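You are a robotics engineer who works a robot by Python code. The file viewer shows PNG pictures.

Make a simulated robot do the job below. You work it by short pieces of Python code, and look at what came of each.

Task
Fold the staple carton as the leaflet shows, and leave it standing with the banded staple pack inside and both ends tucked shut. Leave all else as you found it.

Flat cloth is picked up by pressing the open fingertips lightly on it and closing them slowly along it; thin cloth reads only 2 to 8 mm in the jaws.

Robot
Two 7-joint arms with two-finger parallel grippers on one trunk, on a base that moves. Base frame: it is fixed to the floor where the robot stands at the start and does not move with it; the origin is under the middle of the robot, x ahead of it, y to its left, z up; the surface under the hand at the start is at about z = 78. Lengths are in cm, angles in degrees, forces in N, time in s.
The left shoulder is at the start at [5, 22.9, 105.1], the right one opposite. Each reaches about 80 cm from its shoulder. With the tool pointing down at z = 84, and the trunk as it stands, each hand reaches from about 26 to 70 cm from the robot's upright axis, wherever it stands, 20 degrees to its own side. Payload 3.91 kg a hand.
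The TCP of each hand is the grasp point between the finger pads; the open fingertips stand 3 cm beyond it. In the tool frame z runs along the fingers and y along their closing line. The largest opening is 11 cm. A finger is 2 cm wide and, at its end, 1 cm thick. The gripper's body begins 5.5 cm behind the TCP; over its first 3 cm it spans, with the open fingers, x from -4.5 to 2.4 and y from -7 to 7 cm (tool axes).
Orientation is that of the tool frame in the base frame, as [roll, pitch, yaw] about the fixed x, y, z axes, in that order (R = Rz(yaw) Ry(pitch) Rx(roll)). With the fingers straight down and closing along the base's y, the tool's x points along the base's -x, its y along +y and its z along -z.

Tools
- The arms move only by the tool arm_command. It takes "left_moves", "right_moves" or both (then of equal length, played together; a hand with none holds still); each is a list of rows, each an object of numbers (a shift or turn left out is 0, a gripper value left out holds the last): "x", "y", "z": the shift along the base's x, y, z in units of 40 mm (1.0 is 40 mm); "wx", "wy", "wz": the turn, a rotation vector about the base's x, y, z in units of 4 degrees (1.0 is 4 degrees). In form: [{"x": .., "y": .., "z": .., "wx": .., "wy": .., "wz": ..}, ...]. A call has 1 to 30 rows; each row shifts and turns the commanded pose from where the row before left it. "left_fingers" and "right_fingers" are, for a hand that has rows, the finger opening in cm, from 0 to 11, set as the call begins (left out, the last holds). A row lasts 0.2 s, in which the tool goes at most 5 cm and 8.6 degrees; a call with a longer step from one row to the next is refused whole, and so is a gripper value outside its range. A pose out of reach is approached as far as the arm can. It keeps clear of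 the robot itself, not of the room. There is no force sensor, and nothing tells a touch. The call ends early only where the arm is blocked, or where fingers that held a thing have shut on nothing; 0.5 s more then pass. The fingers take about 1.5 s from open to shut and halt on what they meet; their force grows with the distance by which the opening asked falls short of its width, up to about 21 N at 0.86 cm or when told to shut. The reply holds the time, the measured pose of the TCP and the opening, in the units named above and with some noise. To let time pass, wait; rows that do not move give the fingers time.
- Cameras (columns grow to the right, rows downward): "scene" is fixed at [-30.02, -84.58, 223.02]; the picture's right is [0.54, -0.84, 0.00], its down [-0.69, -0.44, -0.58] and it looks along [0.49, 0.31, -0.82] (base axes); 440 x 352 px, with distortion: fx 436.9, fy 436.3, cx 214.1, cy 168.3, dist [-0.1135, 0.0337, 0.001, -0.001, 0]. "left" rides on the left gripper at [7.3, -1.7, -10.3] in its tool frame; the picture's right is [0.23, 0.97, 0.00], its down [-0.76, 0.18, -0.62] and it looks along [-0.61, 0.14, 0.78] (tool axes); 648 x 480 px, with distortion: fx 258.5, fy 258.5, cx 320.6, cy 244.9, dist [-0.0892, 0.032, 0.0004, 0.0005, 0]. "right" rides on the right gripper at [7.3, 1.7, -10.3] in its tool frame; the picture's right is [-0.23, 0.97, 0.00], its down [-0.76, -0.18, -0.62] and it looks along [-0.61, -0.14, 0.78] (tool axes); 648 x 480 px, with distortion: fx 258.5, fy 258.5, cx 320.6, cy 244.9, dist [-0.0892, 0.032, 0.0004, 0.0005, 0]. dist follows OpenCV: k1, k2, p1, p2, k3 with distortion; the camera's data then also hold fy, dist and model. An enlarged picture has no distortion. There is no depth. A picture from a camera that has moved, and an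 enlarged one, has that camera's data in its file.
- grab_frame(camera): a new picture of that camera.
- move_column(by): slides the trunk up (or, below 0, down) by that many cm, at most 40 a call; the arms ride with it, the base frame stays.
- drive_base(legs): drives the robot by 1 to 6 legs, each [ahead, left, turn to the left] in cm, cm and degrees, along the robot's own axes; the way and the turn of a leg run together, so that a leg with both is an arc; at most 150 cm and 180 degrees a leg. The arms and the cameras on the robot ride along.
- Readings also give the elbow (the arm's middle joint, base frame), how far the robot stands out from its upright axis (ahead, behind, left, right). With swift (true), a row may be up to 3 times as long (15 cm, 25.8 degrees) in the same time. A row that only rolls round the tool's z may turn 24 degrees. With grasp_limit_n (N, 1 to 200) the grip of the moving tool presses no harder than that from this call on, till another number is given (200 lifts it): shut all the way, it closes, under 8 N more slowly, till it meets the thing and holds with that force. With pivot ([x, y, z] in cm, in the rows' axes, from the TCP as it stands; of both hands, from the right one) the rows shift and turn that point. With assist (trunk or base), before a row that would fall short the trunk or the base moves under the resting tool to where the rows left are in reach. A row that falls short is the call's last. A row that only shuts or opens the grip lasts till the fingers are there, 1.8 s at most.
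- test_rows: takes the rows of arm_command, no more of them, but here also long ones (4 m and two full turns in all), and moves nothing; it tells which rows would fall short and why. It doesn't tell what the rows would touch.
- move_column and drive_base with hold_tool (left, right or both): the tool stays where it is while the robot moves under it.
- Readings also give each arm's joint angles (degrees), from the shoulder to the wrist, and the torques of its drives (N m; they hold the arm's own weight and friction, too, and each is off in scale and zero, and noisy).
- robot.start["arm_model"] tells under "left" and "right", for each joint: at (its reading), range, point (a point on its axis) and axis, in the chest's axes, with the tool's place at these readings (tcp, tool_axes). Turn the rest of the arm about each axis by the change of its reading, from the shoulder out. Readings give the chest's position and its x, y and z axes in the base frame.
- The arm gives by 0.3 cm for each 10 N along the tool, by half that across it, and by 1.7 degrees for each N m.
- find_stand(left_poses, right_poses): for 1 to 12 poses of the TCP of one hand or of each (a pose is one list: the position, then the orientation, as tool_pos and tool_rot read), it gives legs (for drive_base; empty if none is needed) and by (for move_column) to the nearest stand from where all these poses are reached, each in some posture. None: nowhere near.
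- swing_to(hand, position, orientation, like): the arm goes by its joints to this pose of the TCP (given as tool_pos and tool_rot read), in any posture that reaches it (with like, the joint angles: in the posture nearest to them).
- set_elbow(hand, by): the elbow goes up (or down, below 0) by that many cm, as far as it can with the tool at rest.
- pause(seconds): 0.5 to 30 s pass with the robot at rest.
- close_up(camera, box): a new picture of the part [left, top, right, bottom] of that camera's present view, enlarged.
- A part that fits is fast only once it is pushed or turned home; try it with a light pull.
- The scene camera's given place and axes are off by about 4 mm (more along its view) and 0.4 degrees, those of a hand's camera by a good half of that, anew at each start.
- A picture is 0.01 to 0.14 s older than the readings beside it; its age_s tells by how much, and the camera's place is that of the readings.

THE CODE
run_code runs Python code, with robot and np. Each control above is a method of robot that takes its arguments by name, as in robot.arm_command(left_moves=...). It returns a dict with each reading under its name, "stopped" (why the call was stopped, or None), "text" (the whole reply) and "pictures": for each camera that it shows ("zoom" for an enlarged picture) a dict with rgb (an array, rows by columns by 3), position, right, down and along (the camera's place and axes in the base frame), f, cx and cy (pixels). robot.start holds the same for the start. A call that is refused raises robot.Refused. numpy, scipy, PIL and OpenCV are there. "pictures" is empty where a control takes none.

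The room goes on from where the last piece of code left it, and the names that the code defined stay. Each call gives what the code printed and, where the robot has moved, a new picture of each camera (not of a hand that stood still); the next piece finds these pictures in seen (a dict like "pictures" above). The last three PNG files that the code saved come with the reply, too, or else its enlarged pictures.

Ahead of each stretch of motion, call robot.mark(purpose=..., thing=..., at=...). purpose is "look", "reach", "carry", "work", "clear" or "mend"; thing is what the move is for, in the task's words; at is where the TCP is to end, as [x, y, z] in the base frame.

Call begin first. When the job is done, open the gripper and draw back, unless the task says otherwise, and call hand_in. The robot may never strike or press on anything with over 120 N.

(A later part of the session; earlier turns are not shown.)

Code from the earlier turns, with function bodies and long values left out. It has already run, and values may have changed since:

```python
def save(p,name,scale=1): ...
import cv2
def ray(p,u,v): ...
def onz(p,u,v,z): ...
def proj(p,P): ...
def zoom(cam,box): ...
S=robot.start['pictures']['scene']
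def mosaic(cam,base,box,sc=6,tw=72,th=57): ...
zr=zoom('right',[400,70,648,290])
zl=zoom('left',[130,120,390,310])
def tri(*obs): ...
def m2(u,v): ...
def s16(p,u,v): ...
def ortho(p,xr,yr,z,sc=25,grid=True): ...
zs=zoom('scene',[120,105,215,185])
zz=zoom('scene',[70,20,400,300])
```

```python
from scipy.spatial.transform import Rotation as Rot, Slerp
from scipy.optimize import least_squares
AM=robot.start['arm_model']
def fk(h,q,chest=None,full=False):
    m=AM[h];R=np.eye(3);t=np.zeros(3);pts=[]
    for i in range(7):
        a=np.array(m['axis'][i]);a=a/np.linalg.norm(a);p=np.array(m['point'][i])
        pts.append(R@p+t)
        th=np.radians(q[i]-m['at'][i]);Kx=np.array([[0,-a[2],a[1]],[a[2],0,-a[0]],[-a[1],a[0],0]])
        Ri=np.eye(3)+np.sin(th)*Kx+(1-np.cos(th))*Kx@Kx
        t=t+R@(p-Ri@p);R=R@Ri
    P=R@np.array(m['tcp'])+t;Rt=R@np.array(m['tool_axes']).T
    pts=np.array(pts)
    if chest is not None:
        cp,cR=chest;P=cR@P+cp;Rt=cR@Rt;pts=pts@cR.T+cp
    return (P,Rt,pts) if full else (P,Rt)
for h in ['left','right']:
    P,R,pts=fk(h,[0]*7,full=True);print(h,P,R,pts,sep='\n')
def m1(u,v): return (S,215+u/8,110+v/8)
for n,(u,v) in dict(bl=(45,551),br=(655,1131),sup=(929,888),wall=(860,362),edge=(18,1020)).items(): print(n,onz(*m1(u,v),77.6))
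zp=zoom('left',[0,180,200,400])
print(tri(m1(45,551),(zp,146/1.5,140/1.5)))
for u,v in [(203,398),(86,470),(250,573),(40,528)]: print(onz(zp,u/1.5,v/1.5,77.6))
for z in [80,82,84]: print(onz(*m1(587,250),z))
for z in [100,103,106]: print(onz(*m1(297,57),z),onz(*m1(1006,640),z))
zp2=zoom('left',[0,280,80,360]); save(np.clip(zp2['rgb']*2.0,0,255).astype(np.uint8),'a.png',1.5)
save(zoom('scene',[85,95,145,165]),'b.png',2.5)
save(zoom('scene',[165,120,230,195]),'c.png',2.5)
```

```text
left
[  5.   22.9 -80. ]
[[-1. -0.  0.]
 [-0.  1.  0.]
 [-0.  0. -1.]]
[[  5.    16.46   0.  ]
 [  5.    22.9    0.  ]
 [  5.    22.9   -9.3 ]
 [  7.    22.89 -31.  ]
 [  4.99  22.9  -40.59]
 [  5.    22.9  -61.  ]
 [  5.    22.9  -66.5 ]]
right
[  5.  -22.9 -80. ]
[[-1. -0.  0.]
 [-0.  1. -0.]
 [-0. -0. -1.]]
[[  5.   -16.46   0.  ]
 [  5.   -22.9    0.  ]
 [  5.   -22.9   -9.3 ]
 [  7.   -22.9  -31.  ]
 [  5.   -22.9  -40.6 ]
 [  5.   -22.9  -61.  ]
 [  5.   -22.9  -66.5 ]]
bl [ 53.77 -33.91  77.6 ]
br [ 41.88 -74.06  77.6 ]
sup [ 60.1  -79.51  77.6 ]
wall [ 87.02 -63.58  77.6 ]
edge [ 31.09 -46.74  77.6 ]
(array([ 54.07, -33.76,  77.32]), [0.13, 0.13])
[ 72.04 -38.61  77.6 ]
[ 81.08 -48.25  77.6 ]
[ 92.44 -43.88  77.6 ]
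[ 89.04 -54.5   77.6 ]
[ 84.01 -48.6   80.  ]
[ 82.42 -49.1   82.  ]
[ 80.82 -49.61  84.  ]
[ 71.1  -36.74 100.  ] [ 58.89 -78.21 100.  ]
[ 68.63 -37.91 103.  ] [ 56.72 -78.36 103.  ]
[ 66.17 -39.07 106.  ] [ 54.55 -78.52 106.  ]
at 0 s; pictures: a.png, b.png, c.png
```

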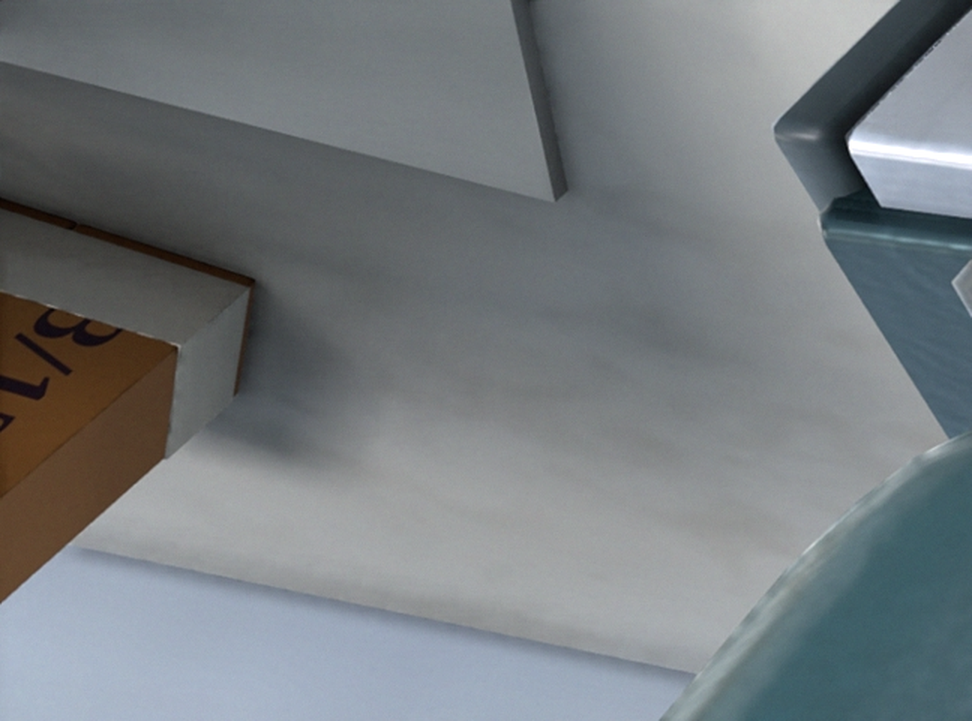

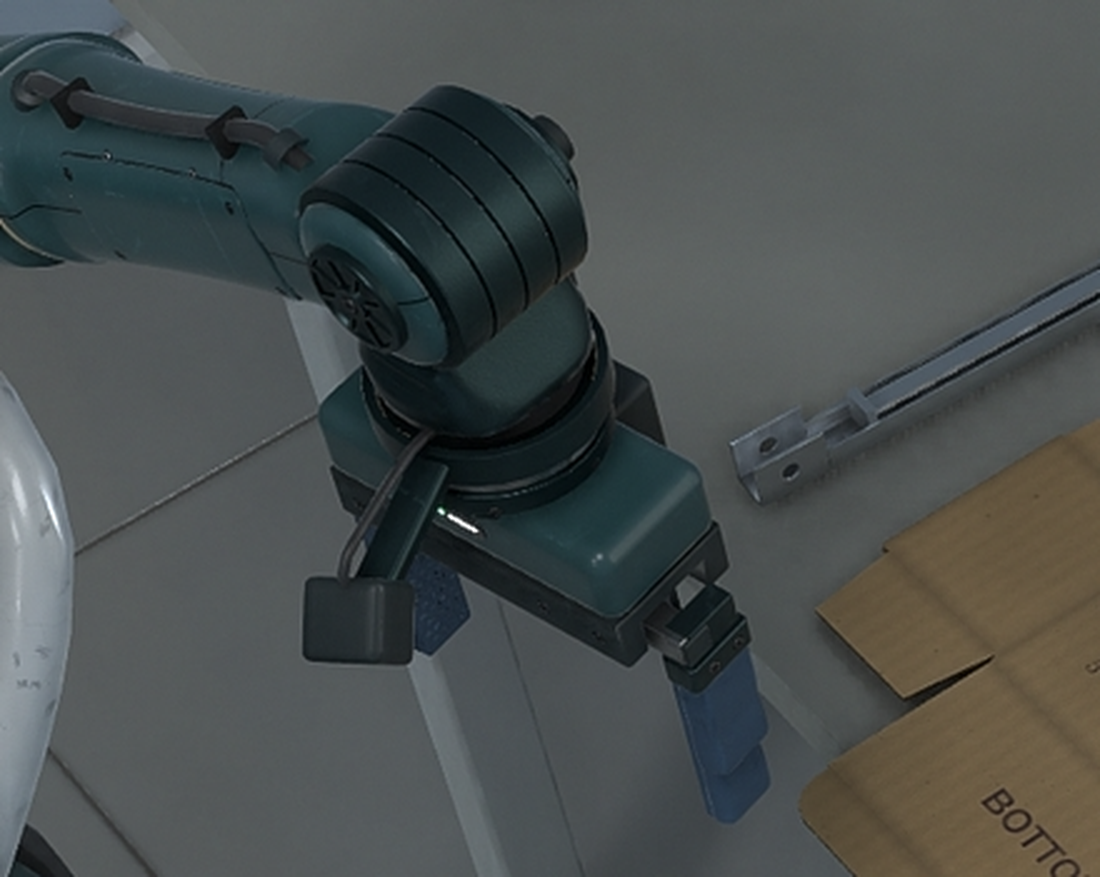

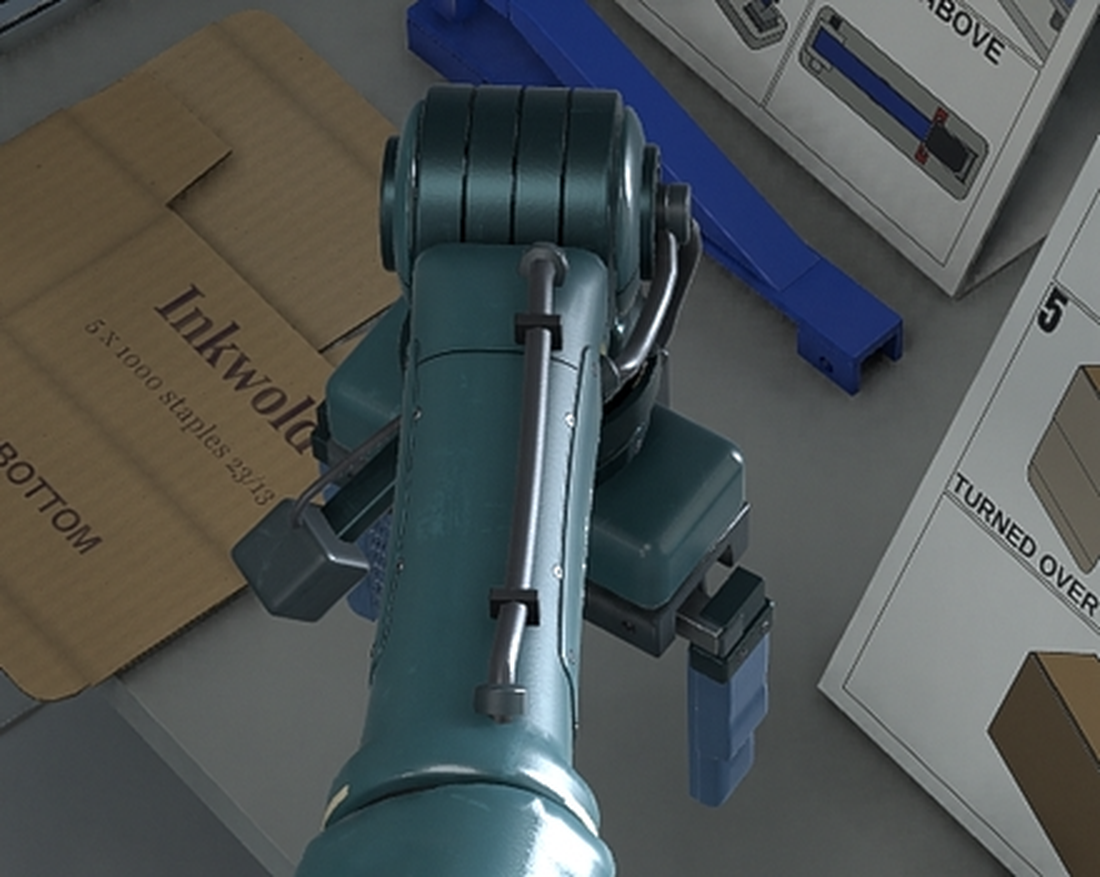

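```python
def RT(r,h): return np.array(r[h+'_tool_pos'],float),Rot.from_euler('xyz',r[h+'_tool_rot'],degrees=True).as_matrix()
def plane_img(p,O,e1,e2,r1,r2,sc=40,step=1,gain=1.0,lab=2):
    a=r1[0]+np.arange(int((r1[1]-r1[0])*sc))/sc; b=r2[1]-np.arange(int((r2[1]-r2[0])*sc))/sc
    A,B=np.meshgrid(a,b)
    P=np.array(O)+A[...,None]*np.array(e1)+B[...,None]*np.array(e2)
    q=proj(p,P.reshape(-1,3)).reshape(*A.shape,2).astype(np.float32)
    im=np.clip(cv2.remap(p['rgb'],q[...,0],q[...,1],cv2.INTER_CUBIC)*gain,0,255).astype(np.uint8).copy()
    if step:
      for x in np.arange(np.ceil(r1[0]),r1[1],step):
        for y in np.arange(np.ceil(r2[0]),r2[1],step):
            c=(int(round((x-r1[0])*sc)),int(round((r2[1]-y)*sc)))
            cv2.drawMarker(im,c,(255,255,0),cv2.MARKER_CROSS,4,1)
            if x%lab==0 and y%lab==0: cv2.putText(im,f'{x:.0f},{y:.0f}',(c[0]+3,c[1]-3),0,0.35,(255,255,0),1)
    return im
P,R=RT(robot.start,'right')
zf=zoom('right',[380,130,620,330])
save(plane_img(zf,P+R[:,0]*1.0,R[:,1],R[:,2],(2,11),(-7,5),70,gain=1.6),'a.png')
ang=np.radians(-15.7)
V=np.array([np.cos(ang),np.sin(ang),0]);U=np.array([np.sin(ang),-np.cos(ang),0]);Z=np.array([0,0,1.])
O0=np.array([51.1,0.2,78.05])
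save(plane_img(zl,O0,U,V,(-8,17),(-10,5),45,gain=1.6),'b.png')
save(plane_img(zr,O0,U,V,(-8,17),(-10,18),40,gain=1.6),'c.png')
print(tri(s16(zr,815,263),s16(zl,686,478)),tri(s16(zr,940,268),s16(zl,817,531)),tri(s16(zr,747,344),s16(zl,630,537)),tri(s16(zr,473,134),s16(zl,218,155)))
```

```text
(array([48.22,  1.84, 77.93]), [0.13, 0.13]) (array([49.58,  6.85, 77.88]), [0.16, 0.16]) (array([51.21,  0.35, 78.07]), [0.15, 0.15]) (array([ 40.21, -12.48,  78.04]), [0.09, 0.09])
at 0 s; pictures: a.png, b.png, c.png
```

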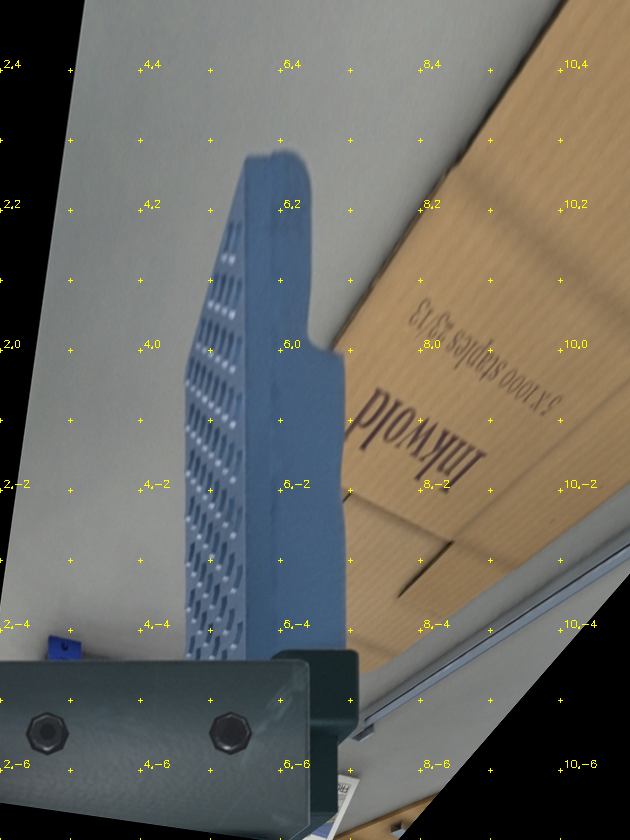

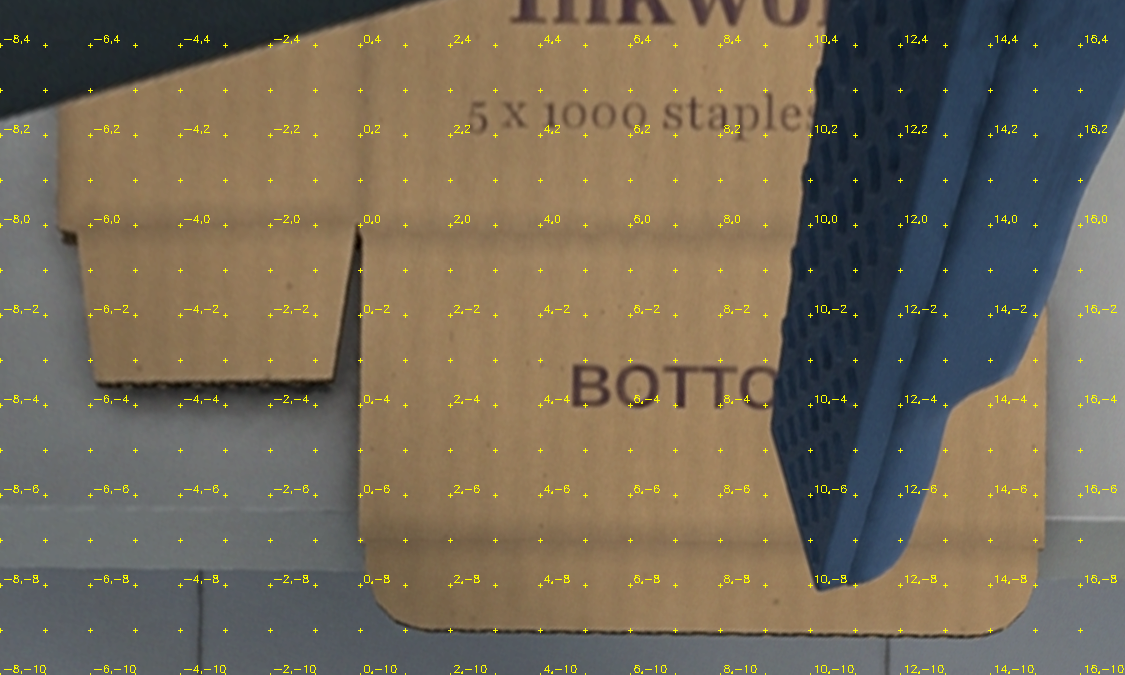

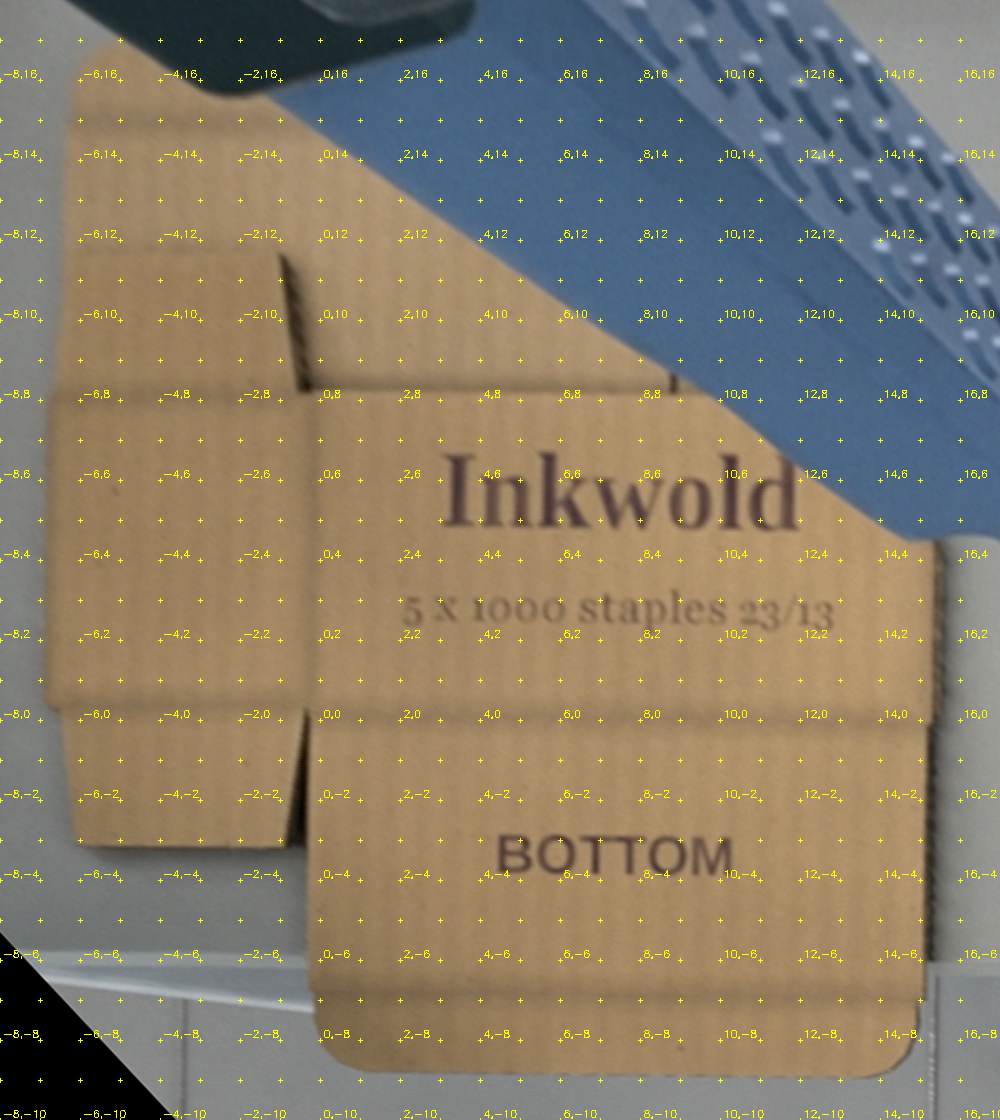

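```python
ang=np.radians(-16.1)
V=np.array([np.cos(ang),np.sin(ang),0]);U=np.array([np.sin(ang),-np.cos(ang),0])
def Rzx(z,x):
    z=np.array(z,float);z/=np.linalg.norm(z);x=np.array(x,float);x=x-z*(x@z);x/=np.linalg.norm(x)
    return np.stack([x,np.cross(z,x),z],1)
def rot(ax,deg): return Rot.from_rotvec(np.array(ax,float)/np.linalg.norm(ax)*np.radians(deg)).as_matrix()
def T(u,v,z): return np.array([O0[0],O0[1],0])+u*U+v*V+z*Z
def iT(P): d=np.array(P)-np.array([O0[0],O0[1],0]); return np.array([d@U,d@V,d[2]])
CMD={h:RT(robot.start,h) for h in ['left','right']}
LAST=robot.start
def seg(a,b,n):
    rv=Rot.from_matrix(b[1]@a[1].T).as_rotvec()
    return [(a[0]+(b[0]-a[0])*k/n,Rot.from_rotvec(rv*k/n).as_matrix()@a[1]) for k in range(1,n+1)]
def nseg(a,b,ds,da):
    return max(1,int(np.ceil(max(np.linalg.norm(b[0]-a[0])/ds,np.degrees(Rot.from_matrix(b[1]@a[1].T).magnitude())/da))))
def path(h,wps,ds=3.0,da=7.0,start=None):
    cur=start or CMD[h];out=[]
    for w in wps:
        b=(np.array(w[0],float),cur[1] if w[1] is None else w[1])
        n=w[2] if len(w)>2 else nseg(cur,b,ds,da)
        out+=seg(cur,b,n);cur=b
    return out
def rows(h,poses):
    cur=CMD[h];out=[]
    for p in poses:
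        d=(p[0]-cur[0])/4;w=np.degrees(Rot.from_matrix(p[1]@cur[1].T).as_rotvec())/4
        out.append(dict(zip(['x','y','z','wx','wy','wz'],map(float,[*d,*w]))));cur=p
    return out
def pad(L,R):
    if L and R:
        n=max(len(L),len(R));L=L+[L[-1]]*(n-len(L));R=R+[R[-1]]*(n-len(R))
    return L,R
def test(L=None,R=None):
    L,R=pad(L,R);kw={}
    if L: kw['left_moves']=rows('left',L)
    if R: kw['right_moves']=rows('right',R)
    print(robot.test_rows(**kw)['text'])
def report(r):
    print('t',r['clock'],'stopped',r['stopped'],'chest',r['chest position'])
    for h in ['left','right']:
        P,R=RT(r,h)
        print(h,'uvz',iT(P),'err',P-CMD[h][0],np.degrees(Rot.from_matrix(R@CMD[h][1].T).as_rotvec()),'grip',r[h+'_grip_width'],'\n   q',r[h+'_joint angles'],'elb',r[h+'_elbow'],'\n   tq',r[h+'_joint torques'])
def go(L=None,R=None,lf=None,rf=None,quiet=False,**extra):
    global LAST
    L,R=pad(L,R);n=len(L or R)
    for i in range(0,n,30):
        kw=dict(extra)
        if L:
            kw['left_moves']=rows('left',L[i:i+30])
            if lf is not None and i==0: kw['left_fingers']=lf
        if R:
            kw['right_moves']=rows('right',R[i:i+30])
            if rf is not None and i==0: kw['right_fingers']=rf
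        r=robot.arm_command(**kw);LAST=r
        if L: CMD['left']=L[i:i+30][-1]
        if R: CMD['right']=R[i:i+30][-1]
        if r['stopped']:
            print(r['text']);report(r)
            if L: CMD['left']=RT(r,'left')
            if R: CMD['right']=RT(r,'right')
            raise RuntimeError('stopped')
    if not quiet: report(r)
    return r
def mark(p,t,at): robot.mark(purpose=p,thing=t,at=[float(a) for a in at])
RR=Rzx(V,U); RL=Rzx(U,V)
pR=path('right',[(T(8,-14,84),rot(U,-15)@RR),(T(5,-13.5,78.0),RR)])
pL=path('left',[(T(-12,-2,104),RL)])
print(len(pR),len(pL))
test(pL,pR)
def eul(R): return list(Rot.from_matrix(R).as_euler('xyz',degrees=True))
def ik(h,P,R,q0,chest=(np.array([0,0,105.1]),np.eye(3)),w=0.01,elb=None):
    rg=np.array(AM[h]['range']);q0=np.clip(np.array(q0,float),rg[:,0]+.1,rg[:,1]-.1)
    def f(q):
        p,r,pts=fk(h,q,chest,True)
        return np.r_[p-P,np.degrees(Rot.from_matrix(r@R.T).as_rotvec())*.5,w*(q-q0),0.6*((q-rg.mean(1))/(rg[:,1]-rg[:,0])*2)**6]
    s=least_squares(f,q0,bounds=(rg[:,0],rg[:,1]));return s.x,np.linalg.norm(s.fun[:6]),fk(h,s.x,chest,True)[2][3]
def simik(h,poses,q=None,chest=None,every=4):
    q=LAST[h+'_joint angles'] if q is None else q
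    chest=chest or (np.array(LAST['chest position']),np.array(LAST['chest axes']).T)
    for i,(P,R) in enumerate(poses):
        q,e,el=ik(h,P,R,q,chest)
        if i%every==0 or i==len(poses)-1: print(i,q.round(0),round(e,2),el.round(0))
    return q
simik('right',pR);simik('left',pL)
```

```text
18 25
left hand would fall short: row 23, 24, 25 (row 23: joint 5, 7 at its end (1 is at the shoulder); short by 0.7 cm and 6.0 degrees; another posture of the arm reaches the last pose; with assist the robot looks for a place from which the rows are in reach)
right hand would fall short: row 9, 10, 11, 12, 13, 14, 15, 16, 17, 18 (row 9: joint 1, 2 at its end (1 is at the shoulder); short by 1.8 cm and 5.0 degrees; another posture of the arm reaches the last pose; with assist the robot looks for a place from which the rows are in reach)
0 [-13. 125.  27. 116. 120. -84.  33.] 0.0 [ 11. -48. 123.]
4 [-32. 134.  47. 135.  96. -80.  53.] 0.02 [ 18. -44. 123.]
8 [ -66.  147.   69.  142.   66. -104.   66.] 1.74 [ 30. -38. 115.]
12 [-66. 147.  58. 144.  40. -96.  49.] 11.86 [ 30. -38. 115.]
16 [-66. 147.  42. 144.  10. -90.  43.] 20.84 [ 30. -39. 115.]
17 [-66. 147.  38. 144.   3. -91.  44.] 23.22 [ 30. -39. 114.]
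0 [  94.   19.  -78.  106.  102. -102.   94.] 0.01 [ 35.  31. 108.]
4 [108.  20. -97.  89. 129. -96.  94.] 0.01 [ 34.  31. 114.]
8 [ 105.   19. -101.   73.  144. -104.  102.] 0.02 [ 34.  31. 112.]
12 [  96.   21.  -93.   61.  152. -112.  121.] 0.04 [ 35.  32. 108.]
16 [  85.   23.  -76.   54.  154. -112.  147.] 0.05 [ 34.  34. 103.]
20 [  78.   29.  -65.   57.  157. -101.  170.] 0.03 [ 32.  36. 100.]
24 [ 77.  35. -71.  57. 164. -88. 172.] 6.85 [ 31.  39. 100.]
at 0 s; pictures: scene
```

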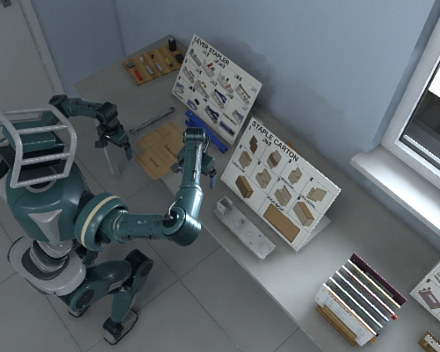

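```python
for cz in [105,112]:
  ch=(np.array([0,0,cz]),np.eye(3));print('chest',cz)
  for yaw in [0,16,25]:
    Ry=rot(Z,yaw)@RR
    for P in [T(7,-13.5,78),T(6,-9.5,78),T(6,-15,78),T(6,-9,97)]:
        q,e,el=ik('right',P,Ry,[20,15,-40,90,30,-40,0],ch);print(yaw,iT(P),q.round(0),round(e,2),el.round(0),(P-19*Ry[:,2]).round(0))
  for pit,P in [(30,T(0,-6,102)),(30,T(16,-6,102)),(10,T(9,-2,110)),(50,T(9,-4,108)),(100,T(9,-5,105)),(45,T(9,-9,103))]:
    q,e,el=ik('right',P,rot(U,pit-90)@RR,q,ch);print('pit',pit,q.round(0),round(e,2),el.round(0))
  q=[20,20,-20,90,0,90,0]
  for ro,P in [(0,T(-10,-3,106)),(0,T(2,0,94)),(-90,T(2,-4,94)),(90,T(2,-4,94)),(90,T(2,0,83))]:
    q,e,el=ik('left',P,rot(U,ro)@RL,q,ch);print('L',ro,q.round(0),round(e,2),el.round(0))
for yaw in [0,16,25]:
    Ry=rot(Z,yaw)@RR
    print(robot.find_stand(right_poses=[list(P)+eul(Ry) for P in [T(7,-13.5,78),T(6,-9.5,78),T(6,-15,78),T(6,-9,97)]])['text'])
```

```text
chest 105
0 [  7.  -13.5  78. ] [  8.  10. -73. 108. -80. -91. -11.] 0.03 [ 10. -26.  74.] [18.  2. 78.]
0 [ 6.  -9.5 78. ] [ 14.  10. -71. 104. -74. -89.  -9.] 0.03 [ 13. -26.  75.] [22.  2. 78.]
0 [  6. -15.  78.] [  7.   7. -74. 106. -82. -92. -11.] 0.03 [  9. -25.  74.] [17.  4. 78.]
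0 [ 6. -9. 97.] [ 22.  -3. -62. 125. -67. -94. -46.] 0.04 [ 18. -20.  77.] [23.  2. 97.]
16 [  7.  -13.5  78. ] [  7.  20. -73. 116. -75. -76.  -9.] 0.03 [  9. -32.  76.] [17. -3. 78.]
16 [ 6.  -9.5 78. ] [ 12.  19. -70. 112. -70. -73.  -8.] 0.03 [ 12. -31.  76.] [21. -3. 78.]
16 [  6. -15.  78.] [  7.  18. -75. 115. -76. -78.  -9.] 0.03 [  9. -31.  75.] [16. -1. 78.]
16 [ 6. -9. 97.] [ 25.   8. -61. 135. -50. -87. -44.] 0.04 [ 19. -26.  77.] [22. -3. 97.]
25 [  7.  -13.5  78. ] [  6.  25. -71. 119. -73. -65.  -8.] 0.04 [  9. -34.  76.] [17. -6. 78.]
25 [ 6.  -9.5 78. ] [ 10.  24. -67. 116. -68. -61.  -7.] 0.03 [ 11. -34.  77.] [22. -6. 78.]
25 [  6. -15.  78.] [  6.  23. -74. 119. -74. -68.  -8.] 0.04 [  9. -33.  76.] [16. -4. 78.]
25 [ 6. -9. 97.] [ 27.  15. -60. 139. -40. -81. -42.] 0.05 [ 20. -29.  78.] [22. -6. 97.]
pit 30 [  46.  -23.  -30.  100.  -22. -115.  -53.] 10.14 [ 26. -10.  87.]
pit 30 [  28.  -23.  -17.  130.  -41. -115.  -87.] 10.96 [ 20. -10.  81.]
pit 10 [ 133.  -23.  147.   32. -141. -108.  -70.] 11.05 [ 27. -12. 124.]
pit 50 [ 122.  -23.  147.    2. -159. -102.  -54.] 22.36 [ 30. -12. 119.]
pit 100 [ 21.  -8. -47. 129. -67. -76. -58.] 0.06 [ 17. -17.  77.]
pit 45 [  28.  -23.  -35.  129.  -48. -115.  -75.] 7.29 [ 20. -10.  81.]
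L 0 [ 64.  32. -39.  72. -38.  84.  25.] 0.02 [30. 38. 95.]
L 0 [ 55.  19. -47.  70. -46.  73.  13.] 0.0 [30. 31. 89.]
L -90 [ 62.  32. -67.  82. -26.  61.  94.] 0.03 [30. 38. 93.]
L 90 [ 46.  21. -39.  83. -53.  73. -70.] 0.05 [27. 33. 86.]
L 90 [ 46.  12. -42.  56. -54.  81. -91.] 0.02 [28. 28. 85.]
chest 112
0 [  7.  -13.5  78. ] [  9.  10. -77.  95. -78. -92.   3.] 0.03 [ 11. -26.  82.] [18.  2. 78.]
0 [ 6.  -9.5 78. ] [ 15.  10. -76.  91. -73. -91.   5.] 0.03 [ 14. -26.  82.] [22.  2. 78.]
0 [  6. -15.  78.] [  9.   8. -78.  93. -80. -94.   3.] 0.03 [ 10. -25.  81.] [17.  4. 78.]
0 [ 6. -9. 97.] [ 17.   3. -64. 120. -70. -90. -32.] 0.04 [ 15. -23.  82.] [23.  2. 97.]
16 [  7.  -13.5  78. ] [ 10.  20. -79. 102. -77. -78.   5.] 0.03 [ 11. -32.  83.] [17. -3. 78.]
16 [ 6.  -9.5 78. ] [ 15.  19. -77.  99. -73. -75.   6.] 0.03 [ 13. -31.  83.] [21. -3. 78.]
16 [  6. -15.  78.] [ 10.  18. -81. 101. -78. -80.   5.] 0.03 [ 11. -31.  82.] [16. -1. 78.]
16 [ 6. -9. 97.] [ 16.  14. -63. 129. -58. -78. -32.] 0.03 [ 14. -29.  83.] [22. -3. 97.]
25 [  7.  -13.5  78. ] [ 10.  25. -79. 106. -78. -69.   8.] 0.04 [ 11. -34.  84.] [17. -6. 78.]
25 [ 6.  -9.5 78. ] [ 14.  24. -76. 102. -74. -65.   9.] 0.04 [ 13. -34.  84.] [22. -6. 78.]
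25 [  6. -15.  78.] [ 10.  23. -81. 105. -78. -71.   7.] 0.04 [ 10. -33.  83.] [16. -4. 78.]
25 [ 6. -9. 97.] [ 15.  19. -60. 132. -50. -68. -33.] 0.03 [ 14. -31.  83.] [22. -6. 97.]
pit 30 [  35.  -23.  -33.  104.  -27. -115.  -53.] 6.43 [ 23. -10.  90.]
pit 30 [  20.  -23.  -18.  132.  -41. -115.  -85.] 6.65 [ 16. -10.  86.]
pit 10 [  55.  -23.   -5.   86.  -21. -115.  -69.] 15.96 [ 29. -11.  97.]
pit 50 [  35.  -23.  -29.  123.  -44. -115.  -75.] 2.47 [ 22. -10.  90.]
pit 100 [ 22.   6. -56. 126. -68. -83. -40.] 0.02 [ 18. -25.  84.]
pit 45 [  20.  -23.  -38.  129.  -49. -115.  -73.] 2.96 [ 16. -10.  86.]
L 0 [ 57.  31. -40.  71. -39.  85.  17.] 0.02 [29. 38. 99.]
L 0 [ 50.  16. -48.  62. -47.  76.   3.] 0.01 [29. 30. 94.]
L -90 [ 55.  29. -67.  76. -28.  64.  86.] 0.03 [29. 36. 97.]
L 90 [ 41.  19. -40.  76. -54.  75. -80.] 0.05 [26. 32. 91.]
L 90 [  46.    7.  -43.   39.  -54.   86. -104.] 0.05 [28. 25. 92.]
legs: []
by: 0.0
legs: []
by: 0.0
legs: []
by: 0.0
at 0 s; pictures: scene
```

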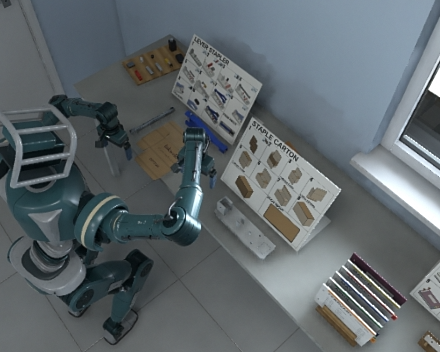

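```python
def axes0(h):
    m=AM[h];R=np.eye(3);o=[]
    for i in range(7):
        a=np.array(m['axis'][i]);o.append(R@a);R=R@rot(a,-m['at'][i])
    return np.round(np.array(o))
AX={h:axes0(h) for h in AM};print(AX)
def aik(h,P,R,psi):
    # P,R in chest frame; psi elbow swivel (0 down, + outward)
    s=1 if h=='left' else -1;A=AX[h]
    Sh=np.array([5,22.9*s,0]);Wc=P-19*R[:,2];d=Wc-Sh;D=np.linalg.norm(d)
    a=np.hypot(31,2);b=np.hypot(30,2)
    if D>a+b-0.05: return []
    q4=180-np.degrees(np.arccos((a*a+b*b-D*D)/(2*a*b)))+np.degrees(np.arctan(2/31)+np.arctan(2/30))
    e0=np.array([2,0,-31.]);w0=e0+rot(A[3],q4)@np.array([-2,0,-30.])
    n=d/D;dn=np.array([-0.5,0,-1.]);dn=dn-n*(dn@n);dn/=np.linalg.norm(dn);ou=np.cross(n,dn)*s
    ed=dn*np.cos(np.radians(psi))+ou*np.sin(np.radians(psi))
    R3=Rzx(n,ed)@Rzx(w0,e0).T
    def dec(Rm,ax):
        seq=''.join('XYZ'[int(np.argmax(abs(x)))] for x in ax);sg=np.array([x.sum() for x in ax])
        e=Rot.from_matrix(Rm).as_euler(seq,degrees=True)
        e2=np.array([e[0]+180,(-e[1] if seq[0]==seq[2] else 180-e[1]),e[2]+180])
        return [((x*sg+180)%360)-180 for x in (e,e2)]
    Rw=(R3@rot(A[3],q4)).T@R@np.diag([-1,1,-1.])
    rg=np.array(AM[h]['range']);out=[]
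    for sh in dec(R3,A[:3]):
        for w in dec(Rw,A[4:]):
            q=np.r_[sh,q4,w];out.append((min((q-rg[:,0]).min(),(rg[:,1]-q).min()),q,Sh+R3@e0))
    return out
def fmap(h,poses,cp,hd,sg6,psis=range(0,121,15)):
    Rc=rot(Z,hd)
    for name,P,R in poses:
        ms=[];qs=[]
        for psi in psis:
            so=[x for x in aik(h,Rc.T@(P-cp),Rc.T@R,psi) if x[1][5]*sg6>0]
            b=max(so,key=lambda x:x[0]) if so else (-99,np.zeros(7));ms.append(b[0]);qs.append(b[1])
        print(f'{name:10s}',np.round(ms).astype(int),qs[int(np.argmax(ms))].round(0))
Rp=lambda pit: rot(U,pit-90)@RR
K=[('pinch',T(6,-9.5,78),RR),('pull',T(6,-15,78),RR),('lift',T(6,-9,95),RR),('dA',T(0,-4,99),Rp(35)),('dB',T(16,-4,99),Rp(35)),('t0',T(9,0,106),Rp(0)),('t50',T(9,-1,106),Rp(50)),('t100',T(9,-2,102),Rp(100)),('vb',T(9,-7,100),Rp(45)),
('TdA',T(0,0,88),Rp(35)),('TdB',T(16,0,88),Rp(35)),('Tt0',T(9,4,96),Rp(0)),('Tt90',T(9,2,92),Rp(95)),('Tvb',T(9,-4,89),Rp(45))]
KL=[('pre',T(-10,-3,104),RL),('grip',T(2,-2,92),RL),('bot',T(2,-2,92),rot(U,-90)@RL),('top',T(2,-2,92),rot(U,90)@RL),('tab',T(2,1,83),rot(U,90)@RL)]
for cp,hd in [(np.array([0,0,122.]),0),(T(2,-49,122),-16),(T(2,-49,116),-16),(T(-4,-49,120),-16)]:
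    print(cp,hd);fmap('right',K,cp,hd,-1);print();fmap('right',K,cp,hd,1);fmap('left',KL,cp,hd,1)
```

```text
B         [10  7  7 10 15 18 18 18 18] [ 54.  42. -66. 126.  33. -93. -19.]
t0         [-22 -23 -20 -13  -5   5  15  26  36] [ 107.   21. -109.   87.  107.  -79.  -28.]
t50        [ 1 13 11 10 11 14 19 21 21] [ 88.  31. -96. 123.  35. -89.   5.]
t100       [15 26 30 30 30 30 23 13  6] [  3.  13. -44. 114. -75. -47. -15.]
vb         [ 6 15 11  9  9 11 15 15 15] [  9.  -5. -34. 129. -23. -99. -68.]
TdA        [ 1 10 18 25 28 30 34 33 30] [ 62.  12. -91.  92.  27. -81.  -3.]
TdB        [16 27 31 32 35 35 35 35 21] [ 46.  38. -72. 109.  23. -76. -21.]
Tt0        [-5 -5 -2  3  9 17 26 35 33] [ 87.  18. -99.  74.  90. -80. -33.]
Tt90       [15 24 33 40 45 41 32 24 17] [ 24.  22. -68.  94. -68. -64.  10.]
Tvb        [12 23 30 30 30 30 30 30 24] [ 10.  10. -41. 114. -16. -81. -48.]

pinch      [17 23 19 17 18 21 23 15  9] [ -11.    2.  -41.   77.   61.   47. -149.]
pull       [20 22 18 16 17 19 15  7  1] [ -17.    5.  -45.   81.   61.   53. -150.]
lift       [ 8  7  5  1 -4 -6  2  4 -3] [-21.  -4. -35. 114.  88.  31. 164.]
dA         [ -5   5  -4 -16  -3   5  -6   0   8] [  93.   11. -107.  108. -127.   80. -164.]
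dB         [ -1 -11 -10   0  10  11   0  -6   4] [  54.   42.  -66.  126. -147.   93.  161.]
t0         [-22 -23 -20 -13  -5   5  15  18  20] [ 107.   21. -109.   87.  -73.   79.  152.]
t50        [  1   5  -4 -15  -7   3  -2  -3   8] [ 102.   28. -110.  123. -139.   81. -164.]
t100       [14 11  7  2 -3 -6  1 10  6] [-11.  -8. -26. 114.  95.  21. 158.]
vb         [  6   7  -1 -11 -11  -1  -7   5  15] [  96.   26. -115.  129. -143.   85. -155.]
TdA        [  1   5  -5 -15  -8   2  -5  -2   7] [  83.    7. -116.   92. -137.   68. -165.]
TdB        [ -4 -11 -13  -6   0   7   1  -6   6] [  46.   38.  -72.  109. -157.   76.  159.]
Tt0        [-6 -8 -2  3  9 17 26 25 26] [  96.   16. -114.   74.  -78.   71.  146.]
Tt90       [ 1 -5 -5 -2  2  7 13 21 15] [  59.   22. -114.   94.  138.   91. -151.]
Tvb        [ 10   5   0  -6 -13 -12  -5   1   6] [ -3. -11. -24. 114. 154.  72. 108.]
pre        [18 29 39 48 53 53 53 31 11] [ 36.  47. -45.  91. -34.  60.   1.]
grip       [20 28 36 43 49 53 54 39 23] [ 55.  31. -91.  72.   1.  49. -36.]
bot        [20 28 36 43 49 53 54 39 23] [ 55.  31. -91.  72.   1.  49.  54.]
top        [20 28 36 43 49 53 46 35 23] [  45.   30.  -74.   72.  -19.   51. -115.]
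tab        [20 24 27 30 30 30 30 30 26] [  38.    8.  -46.   32.  -46.   75. -119.]
[  3.47  11.87 116.  ] -16
pinch      [19 27 35 40 39 28 19 10  4] [  4.  17. -66.  92. -85. -66.  13.]
pull       [23 31 38 42 31 21 10  2 -5] [  0.  19. -72.  97. -88. -72.  13.]
lift       [18 21 21 21 21 19  9  0 -6] [-11.   4. -46. 123. -73. -48. -31.]
dA         [-11   0  -2  -3  -1   4  11  20  31] [  99.   12. -101.  110.   60.  -84.   12.]
dB         [-2 -5 -4  0  6 15 16 16 16] [ 78.  45. -80. 128.  50. -91. -10.]
t0         [-28 -29 -26 -19 -10   0  10  20  30] [ 112.   21. -106.   85.  112.  -85.  -29.]
t50        [-4  5  2  1  2  7 14 21 21] [ 93.  31. -89. 123.  44. -92.   1.]
t100       [13 22 22 22 22 22 21 12  6] [ -1.   1. -34. 122. -64. -38. -38.]
vb         [ 0  4 -1 -2 -1  3 10 12 12] [ 87.  30. -93. 132.  41. -97.  10.]
TdA        [-2  8 16 18 19 22 28 35 32] [  78.   12. -100.   98.   41.  -80.    4.]
TdB        [14 20 20 22 26 30 30 30 23] [ 52.  39. -69. 114.  29. -83. -22.]
Tt0        [-12 -12 -10  -4   3  11  20  30  36] [ 102.   17. -111.   76.  106.  -76.  -35.]
Tt90       [14 24 34 39 39 39 30 22 16] [ 16.  19. -53. 105. -66. -55.  -7.]
Tvb        [ 9 20 23 21 20 22 24 24 24] [ 63.  31. -90. 120.  18. -90.   0.]

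pinch      [15  7  5  5  7 10 16 10  4] [  37.   18. -109.   92.  125.   96. -156.]
pull       [16  8  5  5  6  9 10  2 -5] [ -27.   -0.  -36.   97.   56.   40. -156.]
lift       [18 21 18 12  6 -1 -5  0 -6] [-11.   4. -46. 123. 107.  48. 149.]
dA         [-11   0  -3 -14  -1   4  -4  -3   4] [  99.   12. -101.  110. -120.   84. -168.]
dB         [ -2 -11  -7   0   6  12   2  -6  -2] [  61.   40.  -62.  128. -138.  100.  160.]
t0         [-28 -29 -26 -19 -10   0  10  19  21] [ 112.   21. -106.   85.  -68.   85.  151.]
t50        [ -4   5  -5 -14  -1   7   2  -7   2] [  65.   24.  -60.  123. -154.  108.  159.]
t100       [13 22 22 14  7 -1 -6  4  6] [ -1.   1. -34. 122. 116.  38. 142.]
vb         [  0   4  -2 -15  -4   3  -6   2  12] [ 102.   28. -107.  132. -133.   87. -160.]
TdA        [ -2   5  -6 -15  -4   7  -3  -4   4] [  56.   11.  -75.   98. -157.   93.  165.]
TdB        [ -4 -12 -11  -2   6  13   3  -8   2] [  52.   39.  -69.  114. -151.   83.  158.]
Tt0        [-12 -12 -10  -4   3  11  20  25  27] [ 102.   17. -111.   76.  -74.   76.  145.]
Tt90       [14 10  5 -1 -7 -2  6 15 11] [  65.   25. -112.  105.  143.   93. -157.]
Tvb        [  9   5  -3 -10 -13  -5  -8   4  14] [  91.   24. -119.  120. -150.   79. -156.]
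pre        [19 30 41 47 47 47 47 27  7] [ 32.  41. -28.  97. -48.  65.  19.]
grip       [20 29 38 46 53 57 57 39 22] [ 49.  34. -72.  82. -21.  45. -16.]
bot        [20 29 38 46 53 57 57 39 22] [ 49.  34. -72.  82. -21.  45.  74.]
top        [20 29 38 46 53 57 52 38 22] [  49.   34.  -72.   82.  -21.   45. -106.]
tab        [20 26 33 38 42 45 45 37 24] [  54.   23.  -91.   55.    1.   58. -127.]
[  5.13  17.63 120.  ] -16
pinch      [21 30 38 45 45 35 25 16  9] [  9.  26. -73.  88. -82. -70.  25.]
pull       [24 33 41 47 39 28 18  8  0] [ -7.  24. -62.  93. -96. -65.  24.]
lift       [20 20 20 20 20 20 17  7 -1] [-25.  -1. -27. 124. -77. -25. -27.]
dA         [ 0  5  2  2  5 11 18 27 27] [ 85.  25. -96. 117.  48. -88.   6.]
dB         [ 4  4  7 12 15 15 15 15 13] [ 38.  45. -42. 129.  34. -96. -35.]
t0         [-28 -27 -23 -15  -6   5  16  27  32] [ 114.   29. -115.   92.  111.  -78.  -34.]
t50        [ 8 10  9  9 13 16 16 16 16] [ 60.  38. -62. 128.  27. -97. -21.]
t100       [18 22 22 22 22 22 22 18  9] [ -7.   7. -25. 122. -66. -29. -28.]
vb         [8 8 8 8 8 8 8 8 8] [   5.  -12.  -19.  136.  -22. -100.  -86.]
TdA        [ 6 16 25 24 26 29 34 41 29] [  76.   22. -104.  102.   36.  -74.    5.]
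TdB        [20 29 30 31 31 31 31 31 15] [ 20.  32. -33. 113.  17. -82. -50.]
Tt0        [-10  -9  -6   0   7  16  26  36  29] [  92.   27. -102.   80.   93.  -79.  -37.]
Tt90       [18 29 39 42 42 42 36 27 18] [ 10.  25. -47. 102. -72. -48.   4.]
Tvb        [16 23 23 23 23 23 23 23 20] [  1.   5. -24. 121. -13. -79. -67.]

pinch      [21 24 18 16 17 19 23 16  9] [ -17.    7.  -33.   88.   61.   39. -148.]
pull       [24 25 19 16 16 18 18  8  0] [ -24.   10.  -36.   93.   59.   44. -147.]
lift       [19 13  8  2 -3 -6  2  7 -1] [-25.  -1. -27. 124. 103.  25. 153.]
dA         [  0   3  -9 -10   3   7  -4  -2   6] [  58.   21.  -69.  117. -150.  104.  165.]
dB         [-11 -10   1  10  15  15   6  -4  -2] [  38.   45.  -42.  129. -146.   96.  145.]
t0         [-28 -27 -23 -15  -6   5  16  23  26] [ 114.   29. -115.   92.  -69.   78.  146.]
t50        [  4  -5 -15  -7   2  11   1  -6   5] [  60.   38.  -62.  128. -153.   97.  159.]
t100       [18 20 11  4 -4 -5  3 12  9] [ -7.   7. -25. 122. 114.  29. 152.]
vb         [  6  -2 -11 -12  -3   5  -6   2   8] [ 105.   38. -121.  136. -143.   79. -158.]
TdA        [  6  -1 -10 -13  -4   5  -3  -3   7] [  87.   17. -118.  102. -138.   67. -165.]
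TdB        [-12 -13  -6   1   7  12   6  -6   3] [  45.   48.  -67.  113. -152.   72.  154.]
Tt0        [-10  -9  -6   0   7  16  26  29  29] [  92.   27. -102.   80.  -87.   79.  143.]
Tt90       [-3 -4 -7 -4  1  7 14 22 18] [  61.   33. -114.  102.  136.   88. -150.]
Tvb        [  1  -3  -8 -13 -14  -8  -8   1   4] [  89.   33. -127.  121. -160.   72. -154.]
pre        [23 34 45 49 49 49 49 34 15] [ 31.  33. -33.  95. -54.  60.  16.]
grip       [15 23 31 38 43 47 48 39 24] [ 57.  25. -91.  73.   2.  42. -35.]
bot        [15 23 31 38 43 47 48 39 24] [ 57.  25. -91.  73.   2.  42.  55.]
top        [15 23 31 38 43 47 47 34 24] [  57.   25.  -91.   73.    2.   42. -125.]
tab        [14 19 23 27 29 31 31 31 25] [  51.    8.  -92.   37.    2.   62. -130.]
at 0 s; pictures: none, as the robot has not moved
```

```python
print('table leg',onz(S,115,176,0),iT(onz(S,115,176,0)))
mark('reach','staple carton',T(6,-9.5,78))
r=robot.move_column(by=18);print(r['stopped'])
tg=T(1,-50,0)
r=robot.drive_base(legs=[[float(tg[0]),float(tg[1]),-16.1]]);print(r['text'])
def sync(r):
    global LAST
    LAST=r
    for h in CMD: CMD[h]=RT(r,h)
sync(r)
def chest(): return (np.array(LAST['chest position']),np.array(LAST['chest axes']).T)
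def qfor(h,P,R,psi,sg6):
    cp,Rc=chest()
    return max([x for x in aik(h,Rc.T@(P-cp),Rc.T@R,psi) if x[1][5]*sg6>0],key=lambda x:x[0])[1]
for h in CMD: print(fk(h,LAST[h+'_joint angles'],chest())[0],CMD[h][0])
for h,P,R,psi,sg in [('left',T(-13,-3,104),RL,55,1),('right',T(8,-17,86),RR,55,-1)]:
    q1=qfor(h,P,R,psi,sg);q0=np.array(LAST[h+'_joint angles']);print(h,q1)
    for s in np.linspace(0,1,9): print(iT(fk(h,q0+(q1-q0)*s,chest())[0]))
```

```text
table leg [64.85 49.46  0.  ] [-51.14  -0.45   0.  ]
None
clock: 4.7
left_tool_pos: [38.79, 4.36, 112.4]
left_tool_rot: [-180.0, 0.0, 164.2]
left_grip_width: 10.99
left_joint angles: [80.3, 14.2, -64.1, 110.8, 89.1, -115.2, 94.2]
left_joint torques: [12.37, -0.62, 5.32, 0.34, 0.06, -0.06, -0.01]
left_elbow: [46.06, 30.6, 118.91]
right_tool_pos: [30.6, -30.93, 121.05]
right_tool_rot: [179.9, 0.2, 164.2]
right_grip_width: 10.97
right_joint angles: [-11.2, 123.5, 24.5, 110.5, 124.3, -87.8, 30.4]
right_joint torques: [5.63, 7.97, 5.63, -3.15, 0.09, 0.01, -0.02]
right_elbow: [1.06, -36.95, 139.98]
trunk travel left (down, up): [-45.1, 5.2]
robot x, y, heading: [4.59, 12.37, -15.8]
stands out: [41.6, 29.5, 34.9, 55.8]
chest position: [4.4, 12.31, 123.15]
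chest axes: [[0.962, -0.273, 0.0], [0.273, 0.962, 0.0005], [-0.0001, -0.0004, 1.0]]
[ 38.69   4.17 112.62] [ 38.79   4.36 112.4 ]
[ 30.56 -30.98 121.25] [ 30.6  -30.93 121.05]
left [ 29.7   45.95 -36.96  90.36 -37.77  65.26   1.51]
[ -0.37 -13.03 112.62]
[  4.16  -5.77 112.2 ]
[  4.92   2.58 114.14]
[  2.14   9.3  117.11]
[ -2.2   12.54 119.72]
[ -5.94  12.01 120.53]
[ -8.17   8.61 118.29]
[ -9.83   3.42 112.48]
[-12.99  -3.   104.01]
right [  4.12  26.84 -81.81 102.93 -84.05 -81.31  13.14]
[ 35.66 -11.09 121.25]
[ 47.13 -10.13 113.43]
[ 55.19 -11.67 104.54]
[ 58.74 -13.75  95.64]
[ 57.32 -14.76  87.67]
[ 50.75 -14.23  81.49]
[ 39.22 -13.04  78.28]
[ 24.  -13.2  79.5]
[  8. -17.  86.]
at 5 s; pictures: scene, right, left
```

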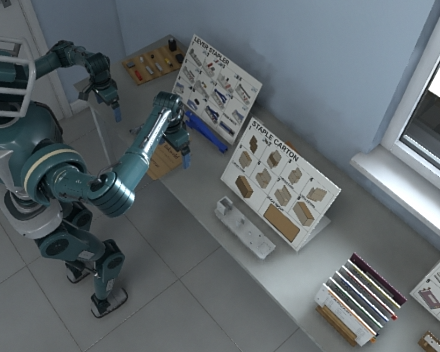

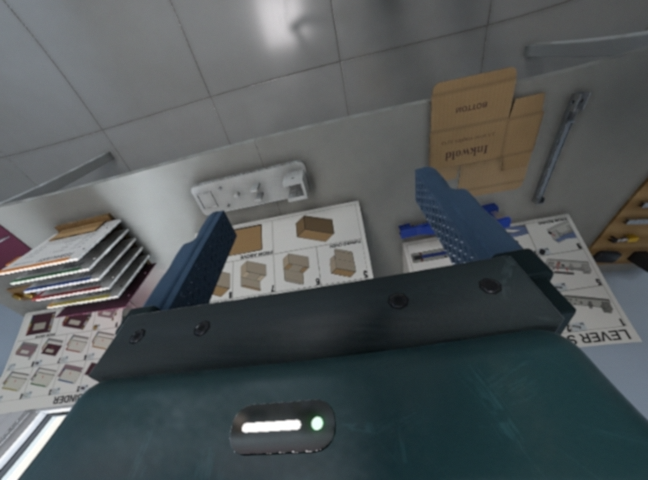

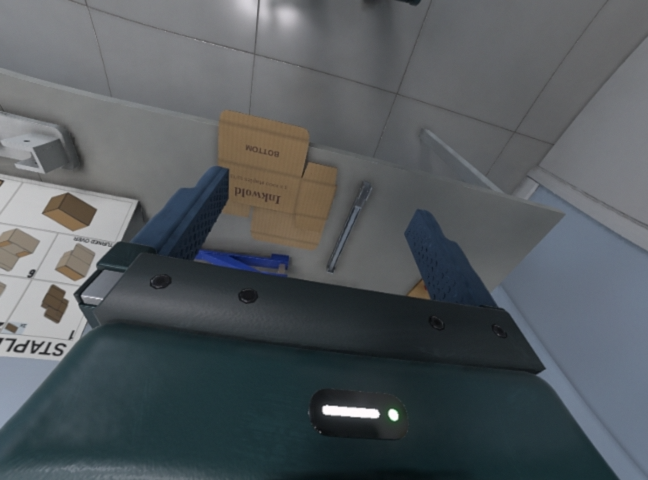

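```python
zl1=zoom('left',[195,100,405,260]);zr1=zoom('right',[410,55,610,205])
save(plane_img(zl1,O0,U,V,(-16,18),(-11,24),32,gain=1.4),'a.png')
save(plane_img(zr1,O0,U,V,(-16,18),(-11,24),32,gain=1.4),'b.png')
pR=path('right',[(T(24,-12,98),rot(Z,-45)@Rp(35)),(T(6,-14.5,79),RR)],ds=4)
print(len(pR));test(R=pR);simik('right',pR)
pL=path('left',[(T(4,-3,112),rot(V,-15)@rot(U,-70)@RL),(T(-13,-3,104),RL)])
print(len(pL));test(L=pL);simik('left',pL)
```

```text
19
right hand would fall short: row 10, 11, 12, 13, 14, 15, 16, 17, 18, 19 (row 10: joint 1, 2 at its end (1 is at the shoulder); short by 2.7 cm and 7.0 degrees; the last pose is in reach with the trunk moved by -15.0 cm; with assist the robot looks for a place from which the rows are in reach)
0 [-14. 124.  26. 116. 119. -84.  32.] 0.0 [  2. -37. 140.]
4 [-36. 130.  35. 133.  91. -74.  45.] 0.02 [ 10. -37. 139.]
8 [-66. 147.  41. 136.  59. -81.  62.] 0.25 [ 23. -33. 133.]
12 [-66. 147.  28. 143.  23. -80.  66.] 11.99 [ 23. -33. 132.]
16 [-66. 147.  17. 143.  -8. -78.  60.] 23.74 [ 22. -34. 132.]
18 [-66. 147.  13. 142. -23. -75.  55.] 29.33 [ 22. -34. 132.]
31
Traceback (most recent call last):
  File "code13", line 8, in <module>
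    print(len(pL));test(L=pL);simik('left',pL)
                   ~~~~^^^^^^
  File "code9", line 38, in test
    print(robot.test_rows(**kw)['text'])
          ~~~~~~~~~~~~~~~^^^^^^
Refused: the rows must be a list of 1 to 30 entries
at 5 s; pictures: scene, a.png, b.png
```

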